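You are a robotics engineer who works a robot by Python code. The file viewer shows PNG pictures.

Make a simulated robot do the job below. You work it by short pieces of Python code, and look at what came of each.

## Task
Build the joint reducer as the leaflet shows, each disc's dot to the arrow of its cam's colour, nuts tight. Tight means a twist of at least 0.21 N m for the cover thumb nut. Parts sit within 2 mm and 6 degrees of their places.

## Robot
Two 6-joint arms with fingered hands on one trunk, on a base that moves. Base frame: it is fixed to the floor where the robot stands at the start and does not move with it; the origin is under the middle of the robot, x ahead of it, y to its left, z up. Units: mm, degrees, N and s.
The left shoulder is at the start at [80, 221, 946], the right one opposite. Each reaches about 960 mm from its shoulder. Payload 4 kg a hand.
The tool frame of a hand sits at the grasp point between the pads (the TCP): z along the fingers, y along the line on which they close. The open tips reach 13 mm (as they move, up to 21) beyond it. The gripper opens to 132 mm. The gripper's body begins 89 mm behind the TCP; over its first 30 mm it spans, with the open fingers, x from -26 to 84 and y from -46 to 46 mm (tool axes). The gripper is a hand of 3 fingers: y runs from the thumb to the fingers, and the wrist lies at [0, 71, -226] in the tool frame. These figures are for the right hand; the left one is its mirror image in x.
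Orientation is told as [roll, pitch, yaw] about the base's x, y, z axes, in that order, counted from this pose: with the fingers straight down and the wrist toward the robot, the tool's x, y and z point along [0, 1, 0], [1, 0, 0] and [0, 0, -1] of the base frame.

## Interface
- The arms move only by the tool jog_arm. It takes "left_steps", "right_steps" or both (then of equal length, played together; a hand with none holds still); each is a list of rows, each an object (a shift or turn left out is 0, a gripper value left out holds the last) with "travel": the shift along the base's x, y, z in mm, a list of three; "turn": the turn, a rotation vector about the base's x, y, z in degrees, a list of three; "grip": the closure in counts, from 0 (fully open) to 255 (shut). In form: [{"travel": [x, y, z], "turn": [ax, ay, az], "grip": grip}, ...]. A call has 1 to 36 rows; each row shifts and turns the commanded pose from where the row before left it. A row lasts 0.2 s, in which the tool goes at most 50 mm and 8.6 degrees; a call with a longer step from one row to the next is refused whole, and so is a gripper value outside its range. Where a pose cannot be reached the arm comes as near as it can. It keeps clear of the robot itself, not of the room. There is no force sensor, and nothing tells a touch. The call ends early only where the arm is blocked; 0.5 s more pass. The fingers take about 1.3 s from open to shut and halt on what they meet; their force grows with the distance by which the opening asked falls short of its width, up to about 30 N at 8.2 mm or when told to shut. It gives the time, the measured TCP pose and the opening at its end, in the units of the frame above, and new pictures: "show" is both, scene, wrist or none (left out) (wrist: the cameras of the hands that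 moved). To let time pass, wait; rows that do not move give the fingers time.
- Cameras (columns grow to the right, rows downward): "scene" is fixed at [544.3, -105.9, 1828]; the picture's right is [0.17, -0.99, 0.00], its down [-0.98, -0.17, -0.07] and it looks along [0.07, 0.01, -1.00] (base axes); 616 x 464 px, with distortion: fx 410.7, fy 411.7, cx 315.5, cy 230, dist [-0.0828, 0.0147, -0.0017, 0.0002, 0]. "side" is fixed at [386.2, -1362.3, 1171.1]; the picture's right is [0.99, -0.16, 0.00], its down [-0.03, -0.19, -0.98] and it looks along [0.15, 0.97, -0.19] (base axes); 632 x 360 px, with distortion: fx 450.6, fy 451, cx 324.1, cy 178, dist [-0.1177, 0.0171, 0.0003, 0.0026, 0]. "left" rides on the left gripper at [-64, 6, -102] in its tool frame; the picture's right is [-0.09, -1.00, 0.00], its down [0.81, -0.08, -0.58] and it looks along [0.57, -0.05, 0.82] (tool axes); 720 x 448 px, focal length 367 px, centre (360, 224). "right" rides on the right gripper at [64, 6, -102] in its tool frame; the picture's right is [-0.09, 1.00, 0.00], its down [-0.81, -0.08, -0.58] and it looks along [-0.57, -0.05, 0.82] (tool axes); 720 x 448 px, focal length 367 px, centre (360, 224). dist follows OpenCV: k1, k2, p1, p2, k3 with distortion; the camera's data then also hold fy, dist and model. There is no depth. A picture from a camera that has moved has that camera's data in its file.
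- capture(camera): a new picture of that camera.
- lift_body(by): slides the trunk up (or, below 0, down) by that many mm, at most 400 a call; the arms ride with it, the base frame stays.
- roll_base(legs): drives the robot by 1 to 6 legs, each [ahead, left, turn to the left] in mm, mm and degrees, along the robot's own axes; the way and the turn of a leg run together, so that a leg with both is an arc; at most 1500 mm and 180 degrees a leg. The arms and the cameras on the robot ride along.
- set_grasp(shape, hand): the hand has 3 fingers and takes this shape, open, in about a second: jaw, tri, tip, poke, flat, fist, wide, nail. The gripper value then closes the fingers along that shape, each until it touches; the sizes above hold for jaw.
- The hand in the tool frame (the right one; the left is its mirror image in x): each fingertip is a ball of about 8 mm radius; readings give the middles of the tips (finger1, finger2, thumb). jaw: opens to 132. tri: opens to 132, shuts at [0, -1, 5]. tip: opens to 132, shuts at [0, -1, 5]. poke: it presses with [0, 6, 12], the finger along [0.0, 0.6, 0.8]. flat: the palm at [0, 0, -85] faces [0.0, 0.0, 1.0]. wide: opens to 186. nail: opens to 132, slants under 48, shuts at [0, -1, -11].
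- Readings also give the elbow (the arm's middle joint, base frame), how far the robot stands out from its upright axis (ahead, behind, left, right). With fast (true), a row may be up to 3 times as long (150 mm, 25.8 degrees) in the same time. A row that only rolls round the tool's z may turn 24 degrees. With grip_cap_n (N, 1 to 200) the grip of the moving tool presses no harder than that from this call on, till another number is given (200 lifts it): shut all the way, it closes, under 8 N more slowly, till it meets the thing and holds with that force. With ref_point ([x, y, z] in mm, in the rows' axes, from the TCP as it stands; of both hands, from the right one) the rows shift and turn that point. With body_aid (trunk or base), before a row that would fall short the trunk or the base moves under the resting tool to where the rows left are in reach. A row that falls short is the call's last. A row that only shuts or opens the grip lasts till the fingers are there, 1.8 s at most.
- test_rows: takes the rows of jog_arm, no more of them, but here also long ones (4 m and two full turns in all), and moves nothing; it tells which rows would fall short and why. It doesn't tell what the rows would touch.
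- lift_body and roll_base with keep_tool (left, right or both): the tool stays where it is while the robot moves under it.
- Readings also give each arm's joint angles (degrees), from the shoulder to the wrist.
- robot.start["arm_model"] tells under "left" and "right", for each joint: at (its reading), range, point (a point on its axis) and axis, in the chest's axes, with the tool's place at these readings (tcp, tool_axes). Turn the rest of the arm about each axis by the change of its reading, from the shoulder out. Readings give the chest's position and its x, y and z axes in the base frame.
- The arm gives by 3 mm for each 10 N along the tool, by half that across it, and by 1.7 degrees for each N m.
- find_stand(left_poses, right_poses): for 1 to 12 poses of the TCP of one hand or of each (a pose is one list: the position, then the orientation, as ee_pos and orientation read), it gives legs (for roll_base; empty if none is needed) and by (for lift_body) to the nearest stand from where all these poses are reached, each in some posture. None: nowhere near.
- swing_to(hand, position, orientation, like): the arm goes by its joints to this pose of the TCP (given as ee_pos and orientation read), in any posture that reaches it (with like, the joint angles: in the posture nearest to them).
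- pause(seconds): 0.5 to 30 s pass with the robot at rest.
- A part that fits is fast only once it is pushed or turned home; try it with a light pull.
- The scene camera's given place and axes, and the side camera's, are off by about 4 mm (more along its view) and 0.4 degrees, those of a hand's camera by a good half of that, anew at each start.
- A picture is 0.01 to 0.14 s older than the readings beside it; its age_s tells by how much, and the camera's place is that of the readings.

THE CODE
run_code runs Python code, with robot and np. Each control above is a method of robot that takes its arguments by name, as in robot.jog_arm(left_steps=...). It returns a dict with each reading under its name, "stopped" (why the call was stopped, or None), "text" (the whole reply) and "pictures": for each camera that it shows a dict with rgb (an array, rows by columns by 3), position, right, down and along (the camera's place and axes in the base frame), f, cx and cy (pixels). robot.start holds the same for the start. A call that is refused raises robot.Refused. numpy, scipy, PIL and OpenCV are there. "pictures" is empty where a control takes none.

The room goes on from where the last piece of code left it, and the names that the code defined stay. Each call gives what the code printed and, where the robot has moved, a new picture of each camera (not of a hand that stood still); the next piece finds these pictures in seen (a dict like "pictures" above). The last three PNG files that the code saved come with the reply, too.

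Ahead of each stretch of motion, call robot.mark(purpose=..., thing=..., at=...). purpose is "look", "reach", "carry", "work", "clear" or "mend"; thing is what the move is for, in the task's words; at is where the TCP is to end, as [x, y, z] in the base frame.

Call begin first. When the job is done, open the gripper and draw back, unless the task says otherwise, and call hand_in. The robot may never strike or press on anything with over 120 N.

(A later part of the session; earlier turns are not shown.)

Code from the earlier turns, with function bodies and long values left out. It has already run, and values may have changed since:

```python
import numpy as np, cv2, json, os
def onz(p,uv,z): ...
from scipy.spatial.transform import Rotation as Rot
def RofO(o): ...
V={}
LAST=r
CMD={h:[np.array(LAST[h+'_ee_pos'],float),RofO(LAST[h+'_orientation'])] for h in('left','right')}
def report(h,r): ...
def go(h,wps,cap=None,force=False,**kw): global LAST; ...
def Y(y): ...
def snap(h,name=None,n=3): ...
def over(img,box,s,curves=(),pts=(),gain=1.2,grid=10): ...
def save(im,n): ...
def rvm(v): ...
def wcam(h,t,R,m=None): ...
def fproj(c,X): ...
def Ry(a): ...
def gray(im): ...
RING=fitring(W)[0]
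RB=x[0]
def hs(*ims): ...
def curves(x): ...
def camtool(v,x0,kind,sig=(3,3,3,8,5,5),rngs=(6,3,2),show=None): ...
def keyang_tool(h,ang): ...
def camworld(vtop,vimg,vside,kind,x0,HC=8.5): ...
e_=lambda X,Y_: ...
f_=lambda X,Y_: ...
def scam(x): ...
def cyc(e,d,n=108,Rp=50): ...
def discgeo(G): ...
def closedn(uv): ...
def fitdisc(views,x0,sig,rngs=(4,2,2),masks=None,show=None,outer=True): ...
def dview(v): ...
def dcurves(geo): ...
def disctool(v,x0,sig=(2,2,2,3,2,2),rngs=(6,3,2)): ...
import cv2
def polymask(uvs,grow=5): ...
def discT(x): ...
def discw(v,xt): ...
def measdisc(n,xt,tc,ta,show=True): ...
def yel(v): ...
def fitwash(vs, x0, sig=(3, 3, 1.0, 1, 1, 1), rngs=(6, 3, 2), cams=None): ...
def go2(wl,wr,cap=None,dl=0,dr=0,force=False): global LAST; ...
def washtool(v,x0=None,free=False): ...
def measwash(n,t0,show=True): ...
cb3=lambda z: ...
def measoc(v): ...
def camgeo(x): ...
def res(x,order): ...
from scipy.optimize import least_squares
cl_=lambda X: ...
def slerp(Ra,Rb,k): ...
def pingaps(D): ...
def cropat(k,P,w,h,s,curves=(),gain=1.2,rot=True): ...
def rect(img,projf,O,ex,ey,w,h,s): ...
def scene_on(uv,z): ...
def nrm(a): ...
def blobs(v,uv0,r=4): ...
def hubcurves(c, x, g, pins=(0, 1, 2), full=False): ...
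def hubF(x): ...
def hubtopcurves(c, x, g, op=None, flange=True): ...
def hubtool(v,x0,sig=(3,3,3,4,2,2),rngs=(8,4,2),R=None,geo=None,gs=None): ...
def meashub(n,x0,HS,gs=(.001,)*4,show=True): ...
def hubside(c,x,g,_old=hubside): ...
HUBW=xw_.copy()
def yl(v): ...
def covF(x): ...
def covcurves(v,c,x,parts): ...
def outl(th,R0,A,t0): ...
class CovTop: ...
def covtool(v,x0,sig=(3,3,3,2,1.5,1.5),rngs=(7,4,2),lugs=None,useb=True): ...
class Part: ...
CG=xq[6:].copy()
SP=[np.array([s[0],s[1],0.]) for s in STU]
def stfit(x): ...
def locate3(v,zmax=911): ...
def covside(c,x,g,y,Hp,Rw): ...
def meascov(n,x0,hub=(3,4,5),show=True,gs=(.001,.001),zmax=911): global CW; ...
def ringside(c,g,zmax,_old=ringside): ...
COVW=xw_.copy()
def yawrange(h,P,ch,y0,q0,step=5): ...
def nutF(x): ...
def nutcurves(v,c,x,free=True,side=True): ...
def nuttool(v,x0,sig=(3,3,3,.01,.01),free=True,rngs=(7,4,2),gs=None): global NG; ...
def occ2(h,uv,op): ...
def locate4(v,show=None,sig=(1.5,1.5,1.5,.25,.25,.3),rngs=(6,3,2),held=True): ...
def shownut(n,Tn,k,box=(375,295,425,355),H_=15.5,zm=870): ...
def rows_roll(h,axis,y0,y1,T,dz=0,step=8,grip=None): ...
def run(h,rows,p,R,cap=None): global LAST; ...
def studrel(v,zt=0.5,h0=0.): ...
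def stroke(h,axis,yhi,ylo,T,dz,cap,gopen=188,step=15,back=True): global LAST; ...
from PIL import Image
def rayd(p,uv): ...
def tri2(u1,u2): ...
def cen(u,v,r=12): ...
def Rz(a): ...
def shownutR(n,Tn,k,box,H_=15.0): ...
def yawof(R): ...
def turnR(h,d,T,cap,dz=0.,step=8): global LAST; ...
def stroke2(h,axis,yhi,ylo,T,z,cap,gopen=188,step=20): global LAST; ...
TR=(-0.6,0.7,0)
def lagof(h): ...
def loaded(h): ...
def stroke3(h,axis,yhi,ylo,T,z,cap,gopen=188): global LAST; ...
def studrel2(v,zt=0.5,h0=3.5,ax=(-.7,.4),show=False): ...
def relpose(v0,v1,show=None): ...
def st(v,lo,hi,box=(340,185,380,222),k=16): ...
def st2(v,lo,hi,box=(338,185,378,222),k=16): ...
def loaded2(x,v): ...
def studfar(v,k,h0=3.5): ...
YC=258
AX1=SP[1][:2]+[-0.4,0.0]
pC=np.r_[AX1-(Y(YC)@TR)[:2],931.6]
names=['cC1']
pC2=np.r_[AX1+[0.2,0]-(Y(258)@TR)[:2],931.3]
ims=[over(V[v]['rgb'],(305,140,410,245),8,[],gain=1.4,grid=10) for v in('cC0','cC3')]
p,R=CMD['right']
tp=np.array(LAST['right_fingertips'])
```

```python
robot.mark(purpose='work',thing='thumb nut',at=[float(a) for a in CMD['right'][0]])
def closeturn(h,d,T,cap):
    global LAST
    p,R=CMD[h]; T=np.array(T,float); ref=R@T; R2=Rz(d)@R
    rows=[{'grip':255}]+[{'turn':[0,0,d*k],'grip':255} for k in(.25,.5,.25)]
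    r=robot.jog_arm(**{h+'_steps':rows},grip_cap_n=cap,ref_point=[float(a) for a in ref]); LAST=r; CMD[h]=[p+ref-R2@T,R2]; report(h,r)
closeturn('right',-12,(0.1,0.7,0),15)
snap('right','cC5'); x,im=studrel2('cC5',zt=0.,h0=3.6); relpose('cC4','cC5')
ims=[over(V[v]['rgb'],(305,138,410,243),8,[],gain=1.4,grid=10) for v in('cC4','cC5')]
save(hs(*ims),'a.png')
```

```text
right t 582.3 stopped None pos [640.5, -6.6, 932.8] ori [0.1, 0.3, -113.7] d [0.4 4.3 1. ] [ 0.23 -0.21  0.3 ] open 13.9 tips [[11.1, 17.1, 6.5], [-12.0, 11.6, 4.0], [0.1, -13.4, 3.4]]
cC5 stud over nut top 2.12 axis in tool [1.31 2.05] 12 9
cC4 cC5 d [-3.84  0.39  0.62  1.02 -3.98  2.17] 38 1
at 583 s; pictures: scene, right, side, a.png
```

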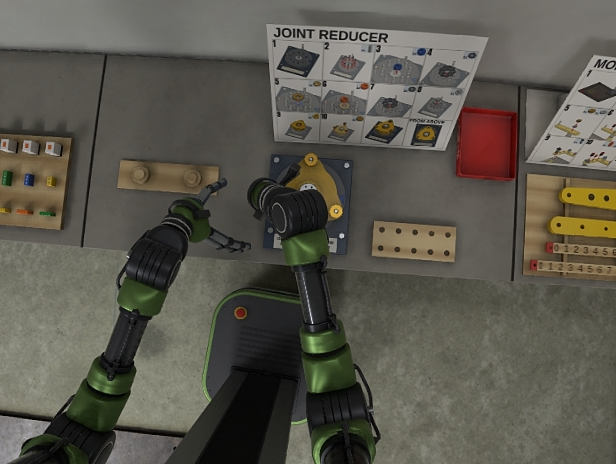

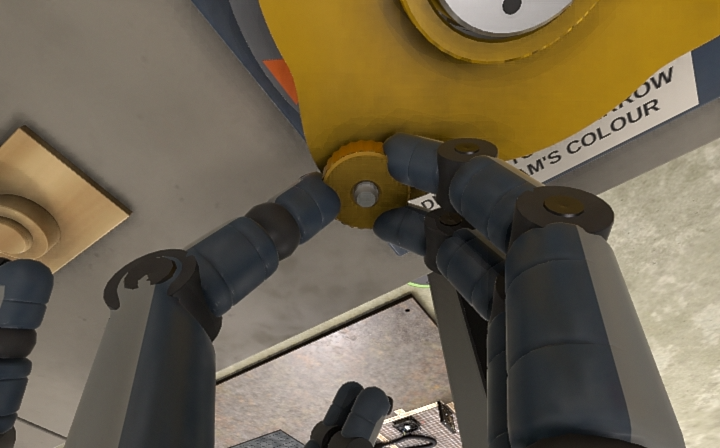

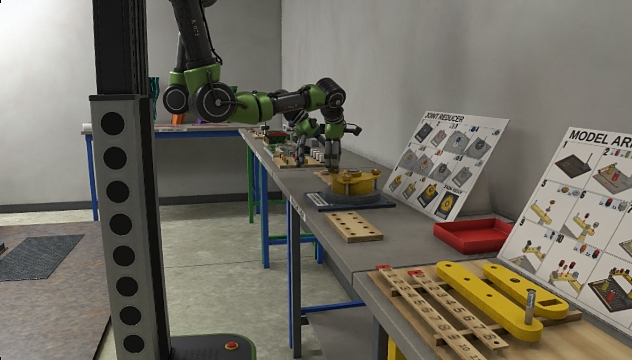

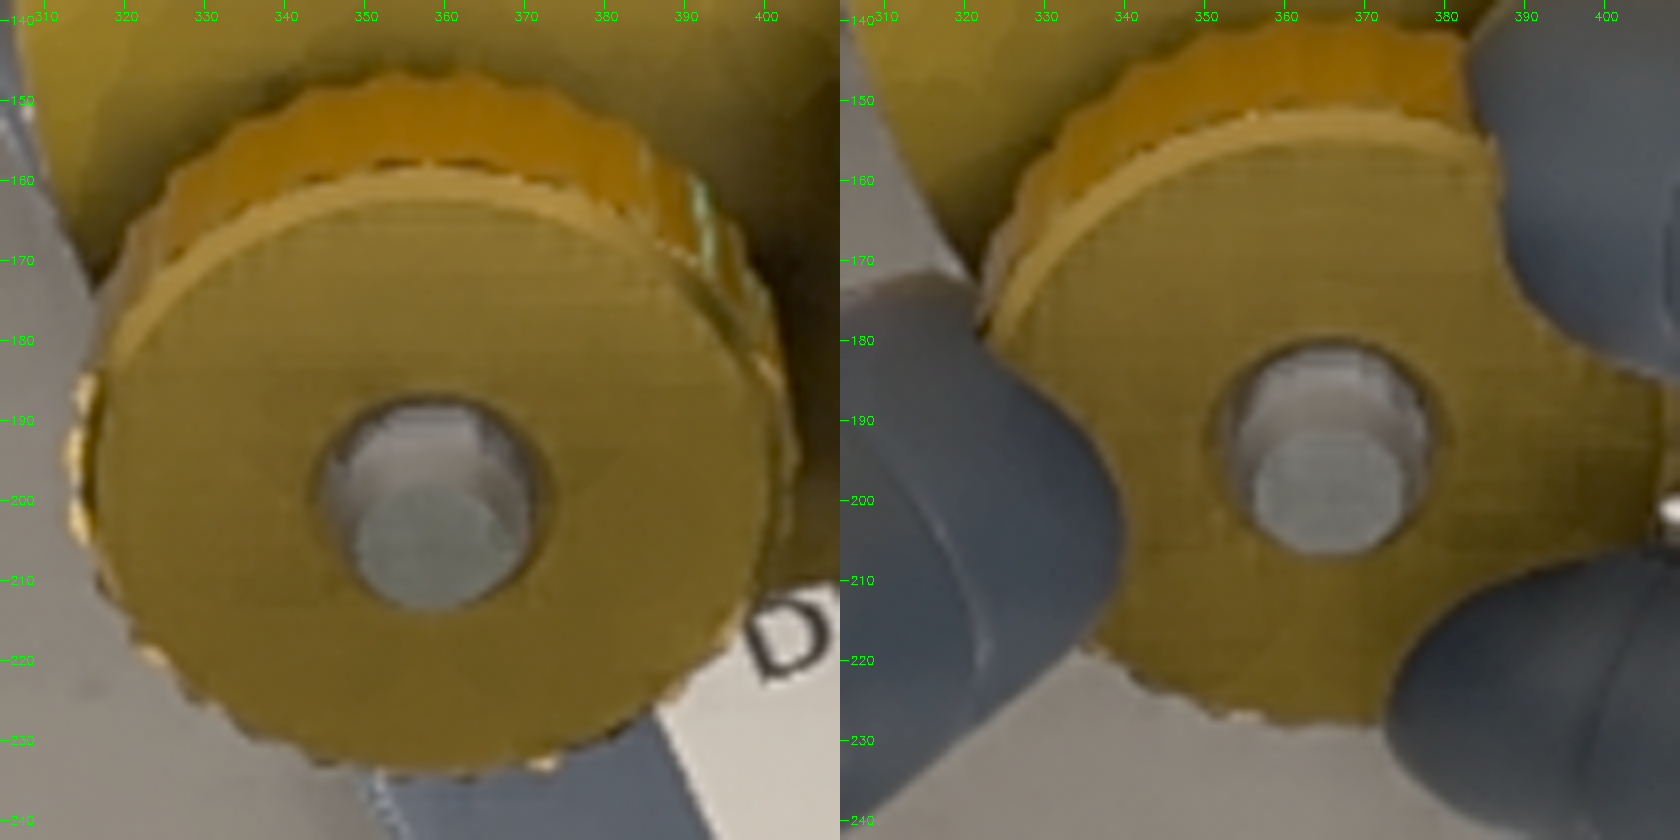

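```python
from scipy.ndimage import map_coordinates
def ribphase(v,ax=None,zt=0.,rng=(-42,14)):
    h=V[v]['hand']; R=V[v]['cmd'][1]; c=wcam(h,np.zeros(3),R)
    import io,contextlib
    with contextlib.redirect_stdout(io.StringIO()): x,_=studrel2(v,zt=zt,h0=3.6,ax=ax or(-.5,.6))
    psi=yawof(R); al=np.arange(rng[0],rng[1],.5)   # angle from tool +x toward tool +y
    th=np.radians(psi+90-al); rr=np.arange(12.8,16.4,.1); rgb=V[v]['rgb'].astype(float); f=rgb[...,0]-rgb[...,1]*.9
    best=[]
    for t in th:
        P=np.c_[x[0]+rr*np.cos(t),x[1]+rr*np.sin(t),0*rr-zt-9.6]; uv=fproj(c,P); best.append([map_coordinates(rgb[...,k],[uv[:,1],uv[:,0]],order=1) for k in range(3)])
    A=np.array(best); gmag=np.linalg.norm(np.gradient(A,axis=2),axis=1)**3; r=(gmag*rr).sum(1)/gmag.sum(1)
    M=np.c_[np.cos(28*th),np.sin(28*th),np.ones(len(th)),al,al**2]; s=np.linalg.lstsq(M,r,rcond=None)[0]
    ph=np.degrees(np.arctan2(s[1],s[0]))/28%(360/28); lag=np.degrees(Rot.from_matrix(RofO(V[v]['rd'][h+'_orientation'])@R.T).as_rotvec())[2]
    return psi,ph,np.hypot(s[0],s[1]),lag,(R.T@[x[0],x[1],0])[:2],x[2]
def ribseq(names,axs={}):
    prev=None
    for v in names:
        psi,ph,am,lag,ax,hh_=ribphase(v,axs.get(v)); s=''
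        if prev: s=f'hand {psi-prev[0]:6.1f}  nut turned (mod 12.86) {((ph-prev[1])%12.857)-12.857:6.1f}  slip {((ph-prev[1])-(psi-prev[0])+3)%12.857-3:5.1f}'
        print(f'{v:5s} yaw {psi:6.1f} rib {ph:5.1f} amp {am:.2f} lag {lag:5.2f} ax {ax.round(1)} h {hh_:.2f}',s); prev=(psi,ph)
ribseq([f'wA{k}' for k in range(7)]+['xA0'],{'xA0':(-2,.8)}); print()
ribseq([f'tB{k}' for k in range(3,8)]+[f'uB{k}' for k in range(6)]+['vB0','vB1'],{'uB5':(-1.9,.3)}); print()
ribseq(['cC0','cC1','cC3','cC4','cC5'],{'cC3':(0,-1),'cC4':(.4,.7),'cC5':(2.6,3.2)})
```

```text
wA0   yaw  294.0 rib   6.5 amp 0.19 lag  0.10 ax [-0.5 -0.2] h 3.18 
wA1   yaw  280.0 rib  11.0 amp 0.10 lag -0.10 ax [-0.6 -0. ] h 3.27 hand  -14.0  nut turned (mod 12.86)   -8.4  slip   5.6
wA2   yaw  266.0 rib  10.0 amp 0.15 lag -0.00 ax [-0.7 -0. ] h 3.34 hand  -14.0  nut turned (mod 12.86)   -1.0  slip   0.2
wA3   yaw  252.0 rib   7.0 amp 0.09 lag  0.20 ax [-0.6 -0.2] h 3.44 hand  -14.0  nut turned (mod 12.86)   -3.1  slip  -1.9
wA4   yaw  238.0 rib   9.4 amp 0.12 lag  0.10 ax [-0.7 -0.2] h 3.57 hand  -14.0  nut turned (mod 12.86)  -10.4  slip   3.6
wA5   yaw  224.0 rib   7.7 amp 0.20 lag  0.10 ax [-0.4 -0.1] h 3.53 hand  -14.0  nut turned (mod 12.86)   -1.6  slip  -0.5
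wA6   yaw  210.0 rib   5.2 amp 0.24 lag  0.20 ax [-0.5 -0.1] h 3.62 hand  -14.0  nut turned (mod 12.86)   -2.6  slip  -1.4
xA0   yaw  295.0 rib  11.2 amp 0.16 lag  0.70 ax [-1.8  0.8] h 3.69 hand   85.0  nut turned (mod 12.86)   -6.8  slip  -1.8

tB3   yaw  277.0 rib   2.3 amp 0.21 lag  0.00 ax [-0.8  0.3] h 3.25 
tB4   yaw  258.0 rib   8.9 amp 0.16 lag  0.30 ax [-0.7  0.3] h 3.27 hand  -19.0  nut turned (mod 12.86)   -6.2  slip  -0.1
tB5   yaw  239.0 rib   2.9 amp 0.17 lag  0.10 ax [-0.5  0.4] h 3.42 hand  -19.0  nut turned (mod 12.86)   -6.1  slip   0.1
tB6   yaw  221.0 rib  10.9 amp 0.17 lag  0.20 ax [-0.5  0.1] h 3.49 hand  -18.0  nut turned (mod 12.86)   -4.8  slip   0.3
tB7   yaw  203.0 rib   7.4 amp 0.24 lag  0.10 ax [-0.4 -0.1] h 3.48 hand  -18.0  nut turned (mod 12.86)   -3.5  slip   1.6
uB0   yaw  274.0 rib   0.9 amp 0.18 lag -0.20 ax [0.1 1.4] h 3.34 hand   71.0  nut turned (mod 12.86)   -6.5  slip  -0.4
uB1   yaw  258.0 rib  11.7 amp 0.18 lag -0.10 ax [0.1 1.3] h 3.42 hand  -16.0  nut turned (mod 12.86)   -2.0  slip   1.1
uB2   yaw  243.0 rib  11.7 amp 0.20 lag  0.30 ax [0.1 1.3] h 3.44 hand  -15.0  nut turned (mod 12.86)  -12.8  slip   2.2
uB3   yaw  229.0 rib   0.6 amp 0.18 lag  0.40 ax [0.1 1.2] h 3.50 hand  -14.0  nut turned (mod 12.86)  -11.2  slip   2.8
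uB4   yaw  216.0 rib  10.5 amp 0.02 lag  0.50 ax [0.6 0.9] h 3.49 hand  -13.0  nut turned (mod 12.86)   -3.0  slip  -2.8
uB5   yaw  203.0 rib   6.1 amp 0.28 lag  0.30 ax [-1.8  0.3] h 3.48 hand  -13.0  nut turned (mod 12.86)   -4.4  slip   8.6
vB0   yaw  277.0 rib   3.5 amp 0.17 lag  0.60 ax [-0.5  0.9] h 3.68 hand   74.0  nut turned (mod 12.86)   -2.6  slip   0.6
vB1   yaw  268.0 rib  10.5 amp 0.17 lag  0.70 ax [-0.3  1. ] h 3.71 hand   -9.0  nut turned (mod 12.86)   -5.8  slip   3.2

cC0   yaw  258.0 rib   0.0 amp 0.16 lag  0.10 ax [-0.1  0.6] h 3.52 
cC1   yaw  258.0 rib   3.5 amp 0.16 lag  0.20 ax [0.4 0.7] h 3.32 hand    0.0  nut turned (mod 12.86)   -9.3  slip   3.5
cC3   yaw  258.0 rib   2.9 amp 0.19 lag -0.40 ax [ 0. -1.] h 3.48 hand    0.0  nut turned (mod 12.86)   -0.7  slip  -0.7
cC4   yaw  258.0 rib   2.4 amp 0.17 lag -0.10 ax [0.4 0.7] h 3.64 hand    0.0  nut turned (mod 12.86)   -0.5  slip  -0.5
cC5   yaw  246.0 rib   3.3 amp 0.18 lag  0.30 ax [2.7 3.3] h 3.49 hand  -12.0  nut turned (mod 12.86)  -11.9  slip   0.1
at 583 s; pictures: none, as the robot has not moved
```

```python
robot.mark(purpose='mend',thing='thumb nut',at=[float(a) for a in CMD['right'][0]])
p,R=CMD['right']
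go('right',[(p+[0,0,0.6],R,190),(p+[0,0,0.6],R,190)],cap=20)
snap('right','cC6'); x,im=studrel2('cC6',zt=0.,h0=3.6); relpose('cC6','cC5')
ribseq(['cC4','cC5','cC6'],{'cC4':(.4,.7),'cC5':(2.6,3.2)})
```

```text
right t 584.1 stopped None pos [639.9, -9.7, 931.7] ori [-0.1, -0.2, -114.0] d [-0.2  1.2 -0.7] [-0.14  0.17 -0.  ] open 34.9 tips [[12.0, 25.1, 4.6], [-11.8, 25.8, 6.3], [0.4, -26.0, 3.9]]
cC6 stud over nut top 3.64 axis in tool [0.72 0.02] 34 34
cC6 cC5 d [-1.57 -1.32  0.16  1.29 -1.54  0.32] 48 5
cC4   yaw  258.0 rib   2.4 amp 0.17 lag -0.10 ax [0.4 0.7] h 3.64 
cC5   yaw  246.0 rib   3.3 amp 0.18 lag  0.30 ax [2.7 3.3] h 3.49 hand  -12.0  nut turned (mod 12.86)  -11.9  slip   0.1
cC6   yaw  246.0 rib   3.1 amp 0.19 lag -0.00 ax [0.7 0. ] h 3.64 hand    0.0  nut turned (mod 12.86)   -0.2  slip  -0.2
at 584 s; pictures: scene, right, side
```

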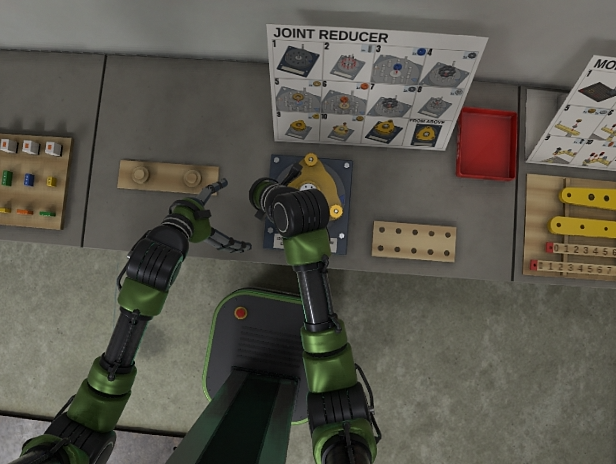

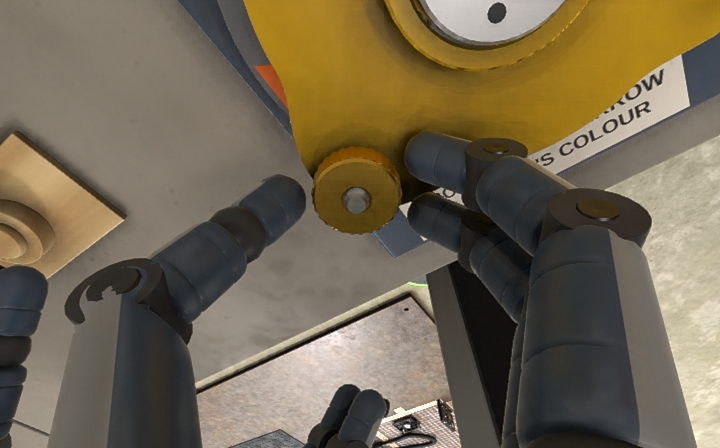

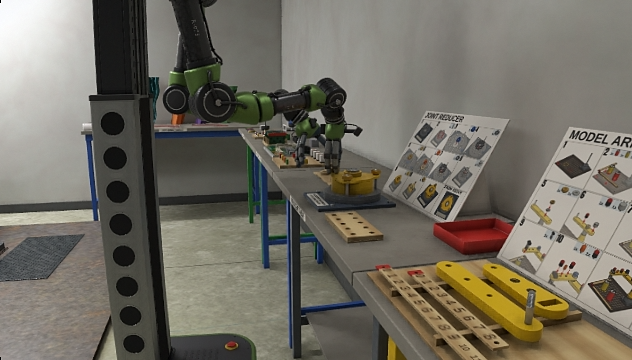

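```python
robot.mark(purpose='work',thing='thumb nut',at=[float(a) for a in CMD['right'][0]])
def twist(h,d,T,g,cap,close=False,shift=(0,0,0)):
    global LAST
    p,R=CMD[h]; T=np.array(T,float); ref=R@T; R2=Rz(d)@R; sh=R@np.array(shift,float)
    rows=([{'travel':sh.tolist()}] if np.any(sh) else [])+([{'grip':g}] if close else [])+[{'turn':[0,0,d*k],'grip':g} for k in(.25,.5,.25)]
    r=robot.jog_arm(**{h+'_steps':rows},grip_cap_n=cap,ref_point=[float(a) for a in ref]); LAST=r; CMD[h]=[p+sh+ref-R2@T,R2]; report(h,r)
twist('right',-8,(0,0.6,0),225,20,close=True,shift=(.6,-.4,.2))
snap('right','cC7'); ribseq(['cC6','cC7'],{'cC6':(.7,0),'cC7':(0,.6)})
save(hs(*[over(V[v]['rgb'],(295,130,425,250),7,[],gain=1.4,grid=10) for v in('cC6','cC7')]),'a.png')
```

```text
right t 586.0 stopped None pos [640.3, -9.2, 930.4] ori [0.0, 0.1, -121.9] d [-0.6  1.6 -1.8] [ 0.08 -0.05  0.1 ] open 18.2 tips [[12.2, 13.8, 4.1], [-11.3, 14.2, 4.1], [-0.1, -15.7, 1.7]]
cC6   yaw  246.0 rib   3.1 amp 0.19 lag -0.00 ax [0.7 0. ] h 3.64 
cC7   yaw  238.0 rib   2.3 amp 0.17 lag  0.10 ax [0.2 1.7] h 3.83 hand   -8.0  nut turned (mod 12.86)   -0.8  slip   7.2
at 586 s; pictures: scene, right, side, a.png
```

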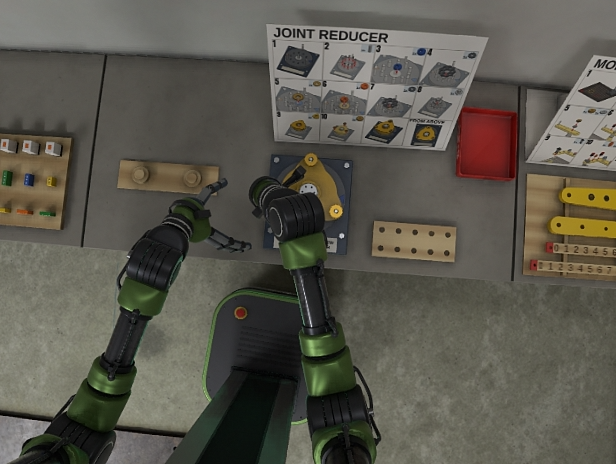

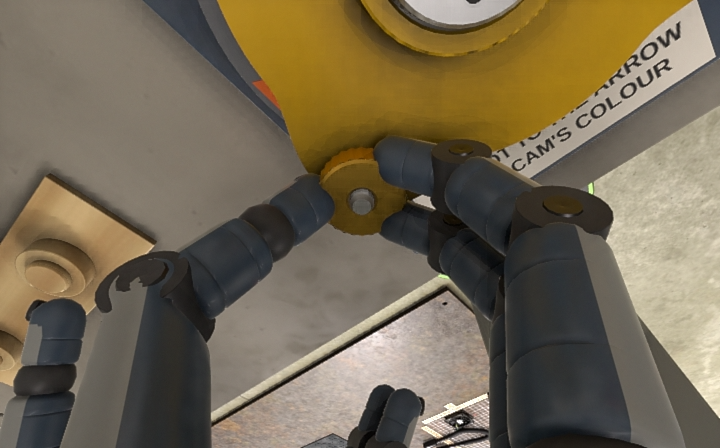

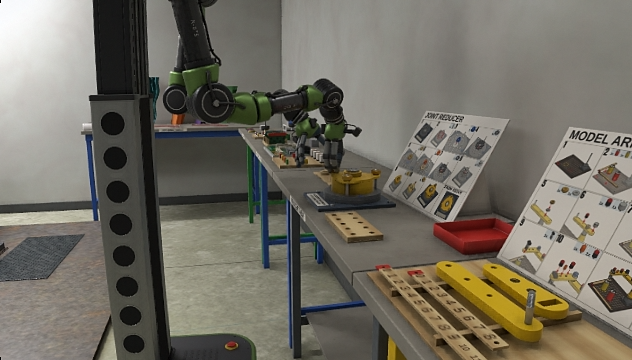

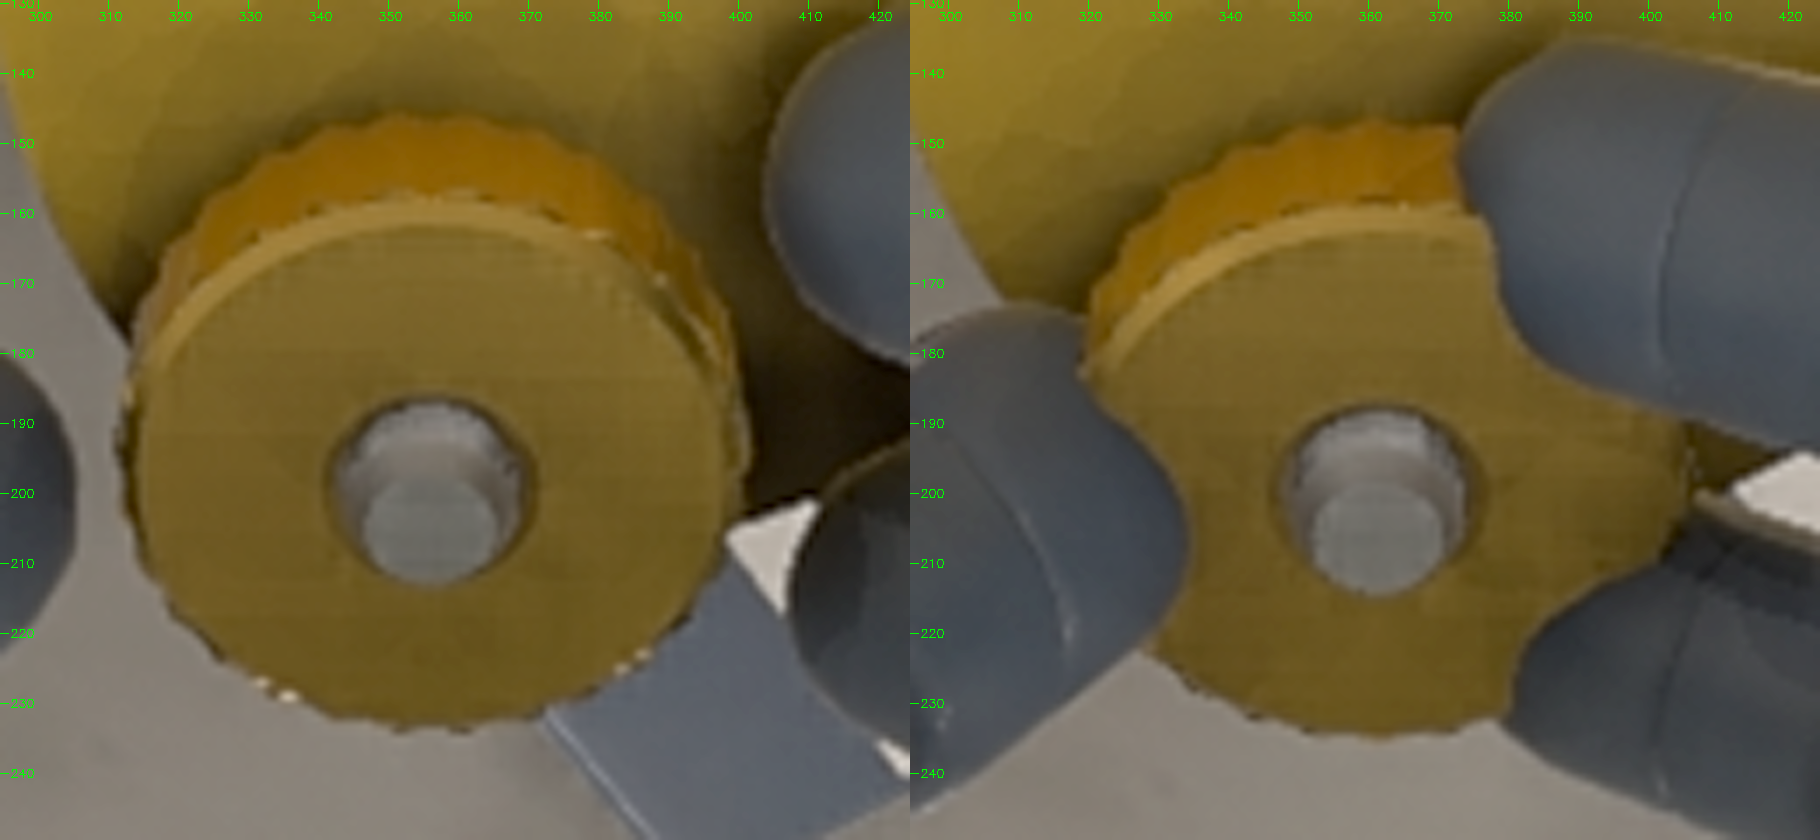

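```python
twist('right',-9,(0,0.8,0),225,20)
snap('right','cC8'); ribseq(['cC6','cC7','cC8'],{'cC6':(.7,0),'cC7':(0,1.6),'cC8':(0,1.6)})
save(hs(*[over(V[v]['rgb'],(295,130,425,250),7,[],gain=1.4,grid=10) for v in('cC7','cC8')]),'a.png')
```

```text
right t 587.3 stopped None pos [642.2, -8.8, 930.9] ori [0.0, 0.2, -130.9] d [ 1.2  2.1 -1.3] [ 0.15 -0.13  0.1 ] open 17.8 tips [[12.2, 13.8, 4.1], [-12.0, 14.8, 4.2], [0.2, -16.3, 3.2]]
cC6   yaw  246.0 rib   3.1 amp 0.19 lag -0.00 ax [0.7 0. ] h 3.64 
cC7   yaw  238.0 rib   2.3 amp 0.17 lag  0.10 ax [0.2 1.7] h 3.83 hand   -8.0  nut turned (mod 12.86)   -0.8  slip   7.2
cC8   yaw  229.0 rib   1.9 amp 0.19 lag  0.10 ax [-0.7  1.5] h 3.80 hand   -9.0  nut turned (mod 12.86)   -0.4  slip   8.6
at 587 s; pictures: scene, right, side, a.png
```

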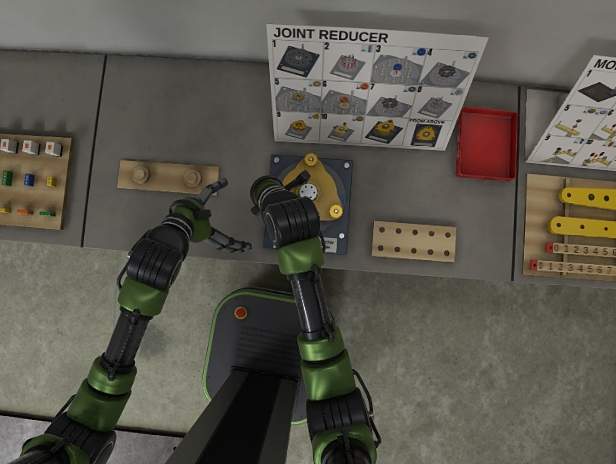

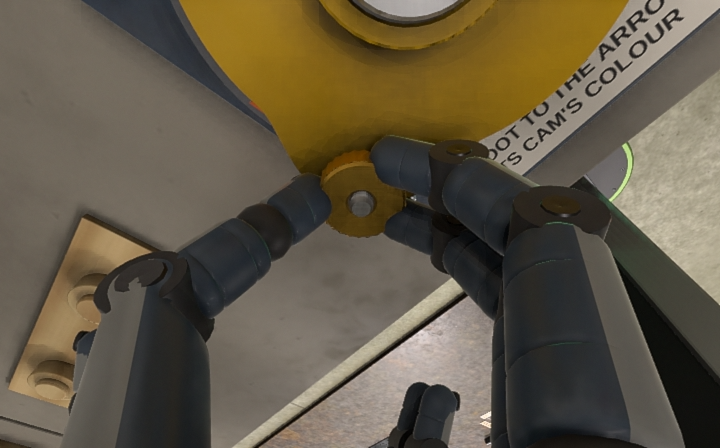

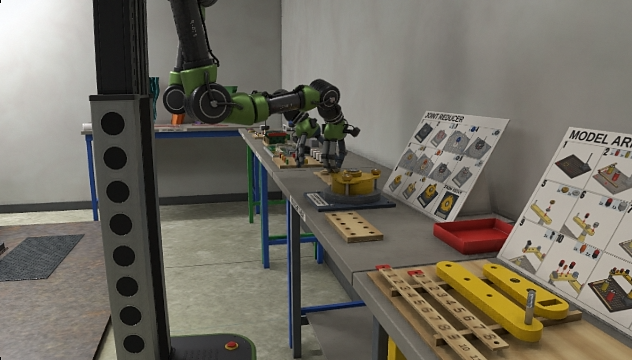

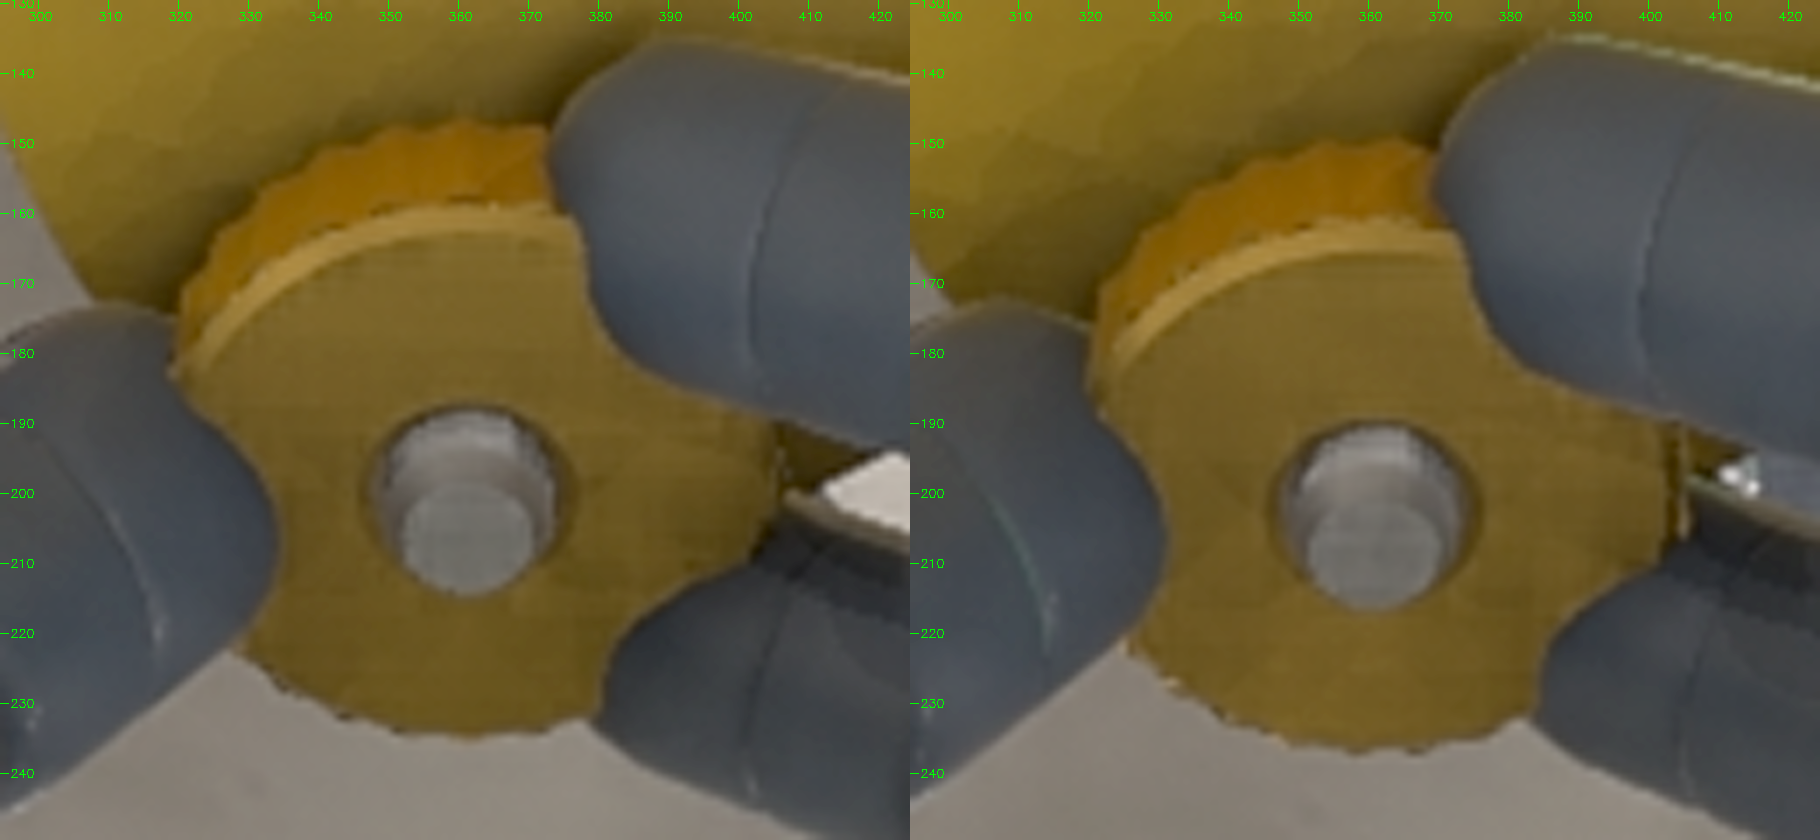

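```python
def overplate(k,yaw,yf=21,yt=-23):
    out=[]
    for q in((12,yf,0),(-12,yf,0),(0,yt,0)):
        P=SP[k]+Y(yaw)@np.array(q,float); d=P-COVW[:3]; th=np.arange(0,360,.5); r_=outl(th,*CG[:3]); O=np.c_[r_*np.cos(np.radians(th+COVW[3])),r_*np.sin(np.radians(th+COVW[3]))]
        dist=np.hypot(*(O-d[:2]).T).min(); ins=np.hypot(*d[:2])<outl(np.array([np.degrees(np.arctan2(d[1],d[0]))-COVW[3]]),*CG[:3])[0]
        out.append(round(float(-dist if ins else dist),1))
    return out
print('clearance of nail to plate outline (negative = over the plate): finger +x, finger -x, thumb')
for nm,k,ys in(('A',0,(330,312,295,252,224,210)),('B',2,(296,277,268,239,221,203)),('C',1,(258,246,229,215,205,190,180,165))):
    for y in ys: print(nm,y,overplate(k,y))
for v in('nA1','nA5','nB1','cC0','cC4','cC6'):
    g=V[v]['rgb'].astype(float); print(v,V[v]['rd']['right_ee_pos'][2])
    x4,im=nuttool(v,np.r_[V[v]['cmd'][1]@[0.5,1,-1.],0,0],sig=(2,2,2.5,.01,.01),free=True,rngs=(6,3,2,2))
```

```text
clearance of nail to plate outline (negative = over the plate): finger +x, finger -x, thumb
A 330 [12.4, 7.8, -18.3]
A 312 [12.0, 4.3, -11.3]
A 295 [10.9, -0.3, -5.3]
A 252 [4.1, -16.3, 5.4]
A 224 [-4.0, -27.9, 9.2]
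A 210 [-9.2, -30.6, 10.3]
B 296 [3.7, 11.4, -11.6]
B 277 [7.3, 12.0, -19.1]
B 268 [8.6, 12.0, -22.7]
B 239 [11.3, 10.7, -29.5]
B 221 [11.9, 8.9, -22.6]
B 203 [11.9, 6.0, -15.4]
C 258 [-25.6, -2.4, 8.2]
C 246 [-20.6, 1.1, 6.7]
C 229 [-13.5, 5.0, 3.8]
C 215 [-8.0, 7.4, 0.7]
C 205 [-4.5, 8.8, -2.1]
C 190 [0.4, 10.2, -6.8]
C 180 [2.7, 10.9, -10.3]
C 165 [5.8, 11.5, -16.1]
nA1 856.1
nA1 nut [ 1.7  -1.4   0.46  0.    0.   14.    5.01 14.45  9.89] 70 55 tool [ 1.43  1.68 -0.46]
nA5 854.9
nA5 nut [ 1.48 -0.88  2.45 -0.    0.   14.    5.01 14.45  9.89] 70 50 tool [ 1.3   1.12 -2.45]
nB1 854.6
nB1 nut [-0.1  -2.84  2.41  0.    0.   14.    5.01 14.45  9.89] 70 46 tool [ 0.15  2.84 -2.41]
cC0 932.0
cC0 nut [ 1.16 -0.98  2.36 -0.   -0.   14.    5.01 14.45  9.89] 69 54 tool [ 1.34  0.72 -2.36]
cC4 932.5
cC4 nut [ 1.34 -1.2   1.94 -0.   -0.   14.    5.01 14.45  9.89] 69 45 tool [ 1.56  0.89 -1.94]
cC6 931.7
cC6 nut [ 1.55 -0.81  1.61  0.   -0.   14.    5.01 14.45  9.89] 70 52 tool [ 1.74  0.11 -1.61]
at 587 s; pictures: none, as the robot has not moved
```

```python
robot.mark(purpose='mend',thing='thumb nut',at=[640.,-10.8,933.5])
p,R=CMD['right']; ax=(p+R@[0,0.6,0])[:2]
def openback(h,axis,yhi,T,z,g=188):
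    global LAST
    p,R=CMD[h]; y0=yawof(R); T=np.array(T,float); ref=R@T; a1=np.r_[axis[:2],z]; d=yhi-y0; n=int(np.ceil(abs(d)/14)); w=np.r_[.5,np.ones(n-1),.5]; w/=w.sum()
    rows=[{'grip':g},{'travel':(a1-p-ref).tolist(),'grip':g}]+[{'turn':[0,0,float(d*k)],'grip':g} for k in w]
    r=robot.jog_arm(**{h+'_steps':rows},ref_point=[float(a) for a in ref]); LAST=r; CMD[h]=[a1-Y(yhi)@T,Y(yhi)]; report(h,r)
openback('right',ax,264,(0,.6,0),934.0)
snap('right','cC9'); x4,im=nuttool('cC9',np.r_[Y(264)@[0.5,1,-1.],0,0],sig=(2,2,2.5,.01,.01),free=True,rngs=(6,3,2,2)); save(im,'a.png')
ribseq(['cC8','cC9'],{'cC8':(0,1.6)})
```

```text
right t 589.9 stopped None pos [642.1, -8.3, 935.4] ori [0.1, 0.1, -95.8] d [1.5 2.4 1.4] [ 0.09 -0.11  0.2 ] open 33.1 tips [[12.6, 25.0, 4.6], [-12.4, 25.5, 5.7], [0.7, -27.1, 3.9]]
cC9 nut [ 0.94 -1.79  1.08 -0.   -0.   14.    5.01 14.45  9.89] 70 45 tool [ 1.12  1.68 -1.08]
cC8   yaw  229.0 rib   1.9 amp 0.19 lag  0.10 ax [-0.7  1.5] h 3.80 
cC9   yaw  264.0 rib   2.2 amp 0.21 lag  0.20 ax [0.3 1.6] h 3.25 hand   35.0  nut turned (mod 12.86)  -12.6  slip   3.9
at 590 s; pictures: scene, right, side, a.png
```

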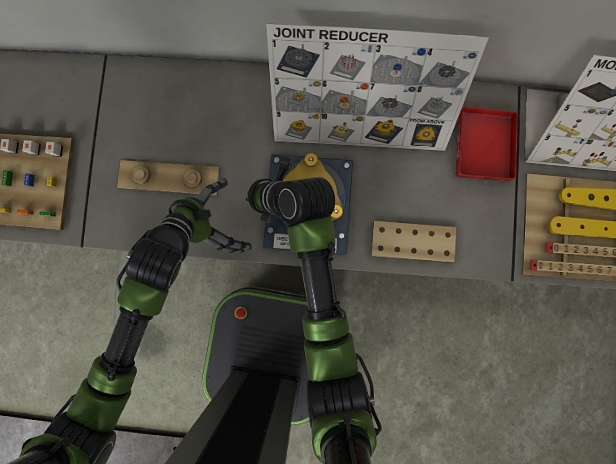

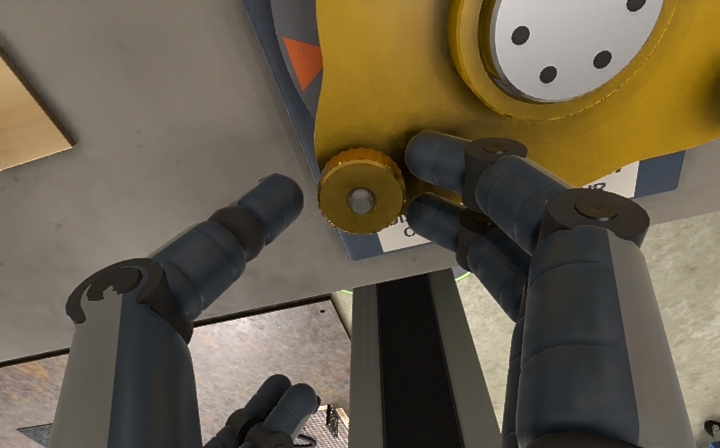

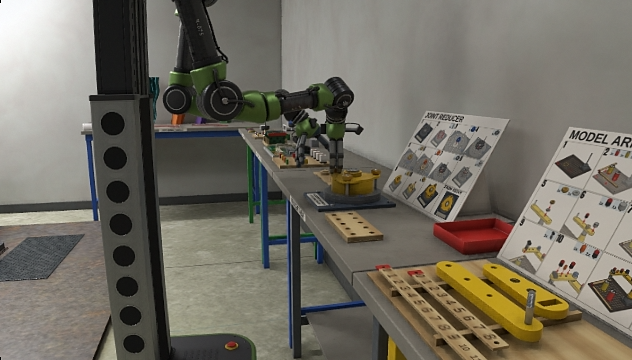

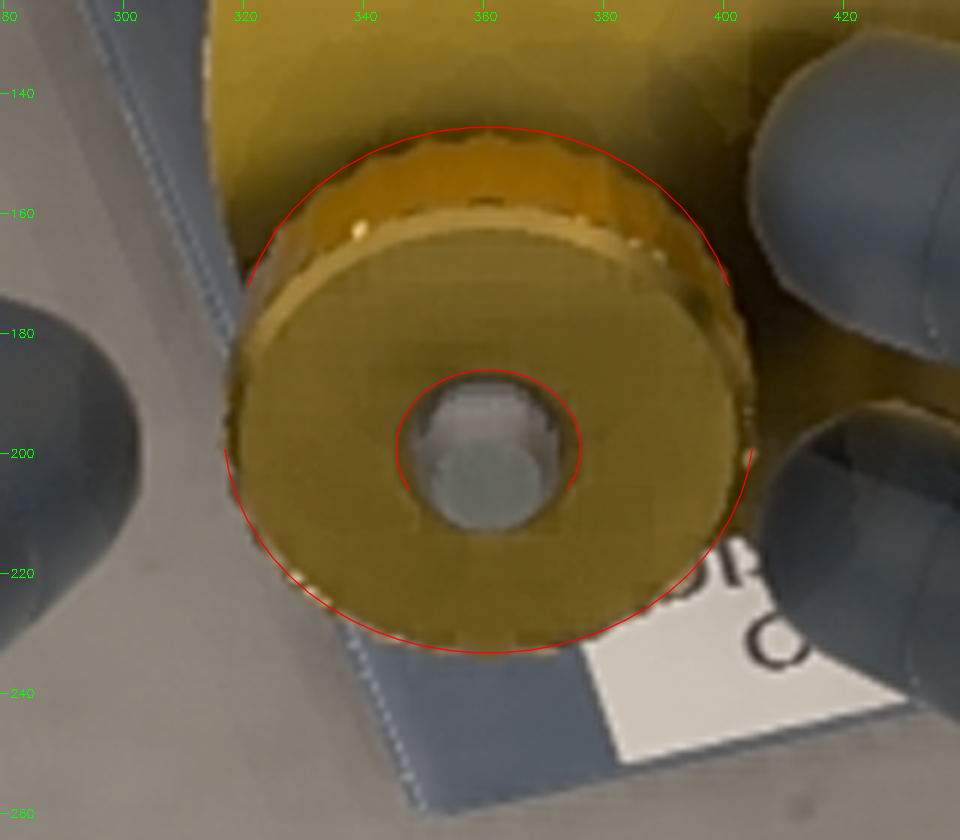

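```python
def relpose2(v0,v1,zmap=None):
    """dense check: warp v0 into v1's aimed view, then fit the hand's offset from tracked corners"""
    h=V[v0]['hand']; t0,R0_=V[v0]['cmd']; t1,R1_=V[v1]['cmd']; c0=wcam(h,t0,R0_)
    def depthpts(c,f):
        X=onz(c,f,840.); Xp=onz(c,f,851.); m=(np.abs((Xp-RING[:3])[:,:2]).max(1)<135); X[m]=Xp[m]
        Xr=onz(c,f,873.); m=np.hypot(*(Xr-RING[:3])[:,:2].T)<RB+2; X[m]=Xr[m]
        Xc=onz(c,f,917.3); P=Xc-COVW[:3]; m=np.hypot(P[:,0],P[:,1])<outl(np.degrees(np.arctan2(P[:,1],P[:,0]))-COVW[3],*CG[:3])+3; X[m]=Xc[m]
        Xh=onz(c,f,937.2); m=np.hypot(*(Xh-HUBW[:3])[:,:2].T)<21; X[m]=Xh[m]; return X
    g0=gray(V[v0]['rgb']).astype(np.float32); g1=gray(V[v1]['rgb']).astype(np.uint8); x=np.zeros(6)
    uu,vv=np.meshgrid(np.arange(720.),np.arange(448.)); UV=np.c_[uu.ravel(),vv.ravel()]
    for it in range(3):
        c1=wcam(h,t1+x[:3],rvm(x[3:])@R1_); X=depthpts(c1,UV); m=fproj(c0,X).astype(np.float32)
        w=cv2.remap(g0,m[:,0].reshape(448,720),m[:,1].reshape(448,720),cv2.INTER_CUBIC).clip(0,255).astype(np.uint8)
        f=cv2.goodFeaturesToTrack(w,600,.004,5).reshape(-1,2).astype(float); Xf=depthpts(c1,f); f0=fproj(c0,Xf)
        ok=(Xf[:,0]>560)&(Xf[:,0]<830)&(np.abs(Xf[:,1])<450)&(np.hypot(*(f-[358,200]).T)>62)&(f0>8).all(1)&(f0<[712,440]).all(1)
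        for dx in((0,0),(9,0),(-9,0),(0,9),(0,-9)):
            for op in(20,38): ok&=~occ2(h,f+dx,op)&~occ2(h,f0+dx,op)
        f,Xf=f[ok],Xf[ok]; wn=np.clip(w*(g1.mean()/max(g0.mean(),1)),0,255).astype(np.uint8)
        q,st,er=cv2.calcOpticalFlowPyrLK(wn,g1,f.astype(np.float32),None,winSize=(11,11),maxLevel=2 if it==0 else 0); ok=st[:,0]>0; Xf,q=Xf[ok],q[ok]
        r=least_squares(lambda x:np.r_[(fproj(wcam(h,t1+x[:3],rvm(x[3:])@R1_),Xf)-q).ravel(),x[3:5]*1.5],x,loss='cauchy',f_scale=.3); x=r.x
    e=np.hypot(*r.fun[:-2].reshape(-1,2).T); print(v0,v1,'d',x.round(2),len(e),(e<.5).sum(),'true rise',round(t1[2]+x[2]-t0[2],2)); return x
for b_ in('cC1','cC4','cC5','cC6','cC7','cC8','cC9'): relpose2('cC0',b_)
relpose2('cC6','cC5'); relpose2('cC6','cC7'); relpose2('cC6','cC8')
for b_ in('uB0','uB1','vB0','vB1'): relpose2('tB3',b_)
relpose2('wA0','xA0'); relpose2('tB6','uB4'); relpose2('tB6','uB3')
```

```text
cC0 cC1 d [ 0.15 -0.03  1.06 -0.04 -0.14 -0.01] 92 42 true rise 1.06
cC0 cC4 d [-0.37  0.25 -0.17  0.06 -0.28 -0.1 ] 91 43 true rise 0.03
cC0 cC5 d [-1.77  1.9   0.51  0.46 -0.52  0.07] 85 10 true rise 0.71
cC0 cC6 d [-0.73 -0.14 -0.26 -0.13 -0.02  0.04] 86 21 true rise 0.54
cC0 cC7 d [-0.2   0.97  1.3   0.35 -0.26  0.06] 76 14 true rise 1.9
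cC0 cC8 d [ 0.43  0.5  -3.89 -0.87 -0.12 -0.01] 52 10 true rise -3.29
cC0 cC9 d [-0.16  0.68 -0.63  0.03 -0.21  0.2 ] 91 34 true rise 1.77
cC6 cC5 d [-0.46  2.98  1.63  0.5  -0.43  0.17] 132 23 true rise 1.03
cC6 cC7 d [ 0.28  1.19 -0.57  0.08 -0.06 -0.02] 120 49 true rise -0.77
cC6 cC8 d [ 0.48 -0.53  2.51  0.56 -1.43 -0.16] 99 42 true rise 2.31
tB3 uB0 d [-0.1   1.01  1.15  0.18 -0.23 -0.05] 103 65 true rise 1.35
tB3 uB1 d [0.21 0.53 1.7  0.05 0.09 0.04] 94 43 true rise 1.9
tB3 vB0 d [ 0.04  0.56  0.85  0.09 -0.29  0.6 ] 100 65 true rise 0.35
tB3 vB1 d [-0.03  0.52  1.02 -0.17 -0.29  0.93] 98 58 true rise 0.52
wA0 xA0 d [ 0.06  1.09 -1.46  0.13  0.55  0.74] 91 43 true rise -1.76
tB6 uB4 d [0.53 0.53 1.09 0.36 0.04 0.74] 100 39 true rise 1.29
tB6 uB3 d [1.01 0.65 1.32 0.3  0.08 0.42] 76 37 true rise 1.52
at 590 s; pictures: none, as the robot has not moved
```

```python
robot.mark(purpose='work',thing='thumb nut',at=[640.,-10.8,933.3])
p,R=CMD['right']; p2=p+R@[0.4,0.8,0.7]
go('right',[(p2,R,188),(p2,R,255)],cap=20)
snap('right','cD0'); relpose2('cC0','cD0'); ribseq(['cC9','cD0'],{'cC9':(.3,1.6)})
save(hs(*[over(V[v]['rgb'],(295,130,425,250),7,[],gain=1.4,grid=10) for v in('uB0','cD0')]),'a.png')
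```

```text
right t 591.3 stopped None pos [640.7, -8.7, 932.9] ori [0.1, 0.0, -95.9] d [-0.2  2.9 -0.4] [-0.01 -0.1   0.1 ] open 21.0 tips [[11.4, 17.5, 5.7], [-12.6, 19.4, 5.0], [-0.9, -19.1, 2.8]]
cC0 cD0 d [ 0.16  1.2  -0.71  0.01 -0.08  0.03] 91 30 true rise 0.99
cC9   yaw  264.0 rib   2.2 amp 0.21 lag  0.20 ax [0.3 1.6] h 3.25 
cD0   yaw  264.0 rib   2.4 amp 0.18 lag  0.10 ax [-0.7  1.3] h 3.53 hand    0.0  nut turned (mod 12.86)  -12.7  slip   0.2
at 591 s; pictures: scene, right, side, a.png
```

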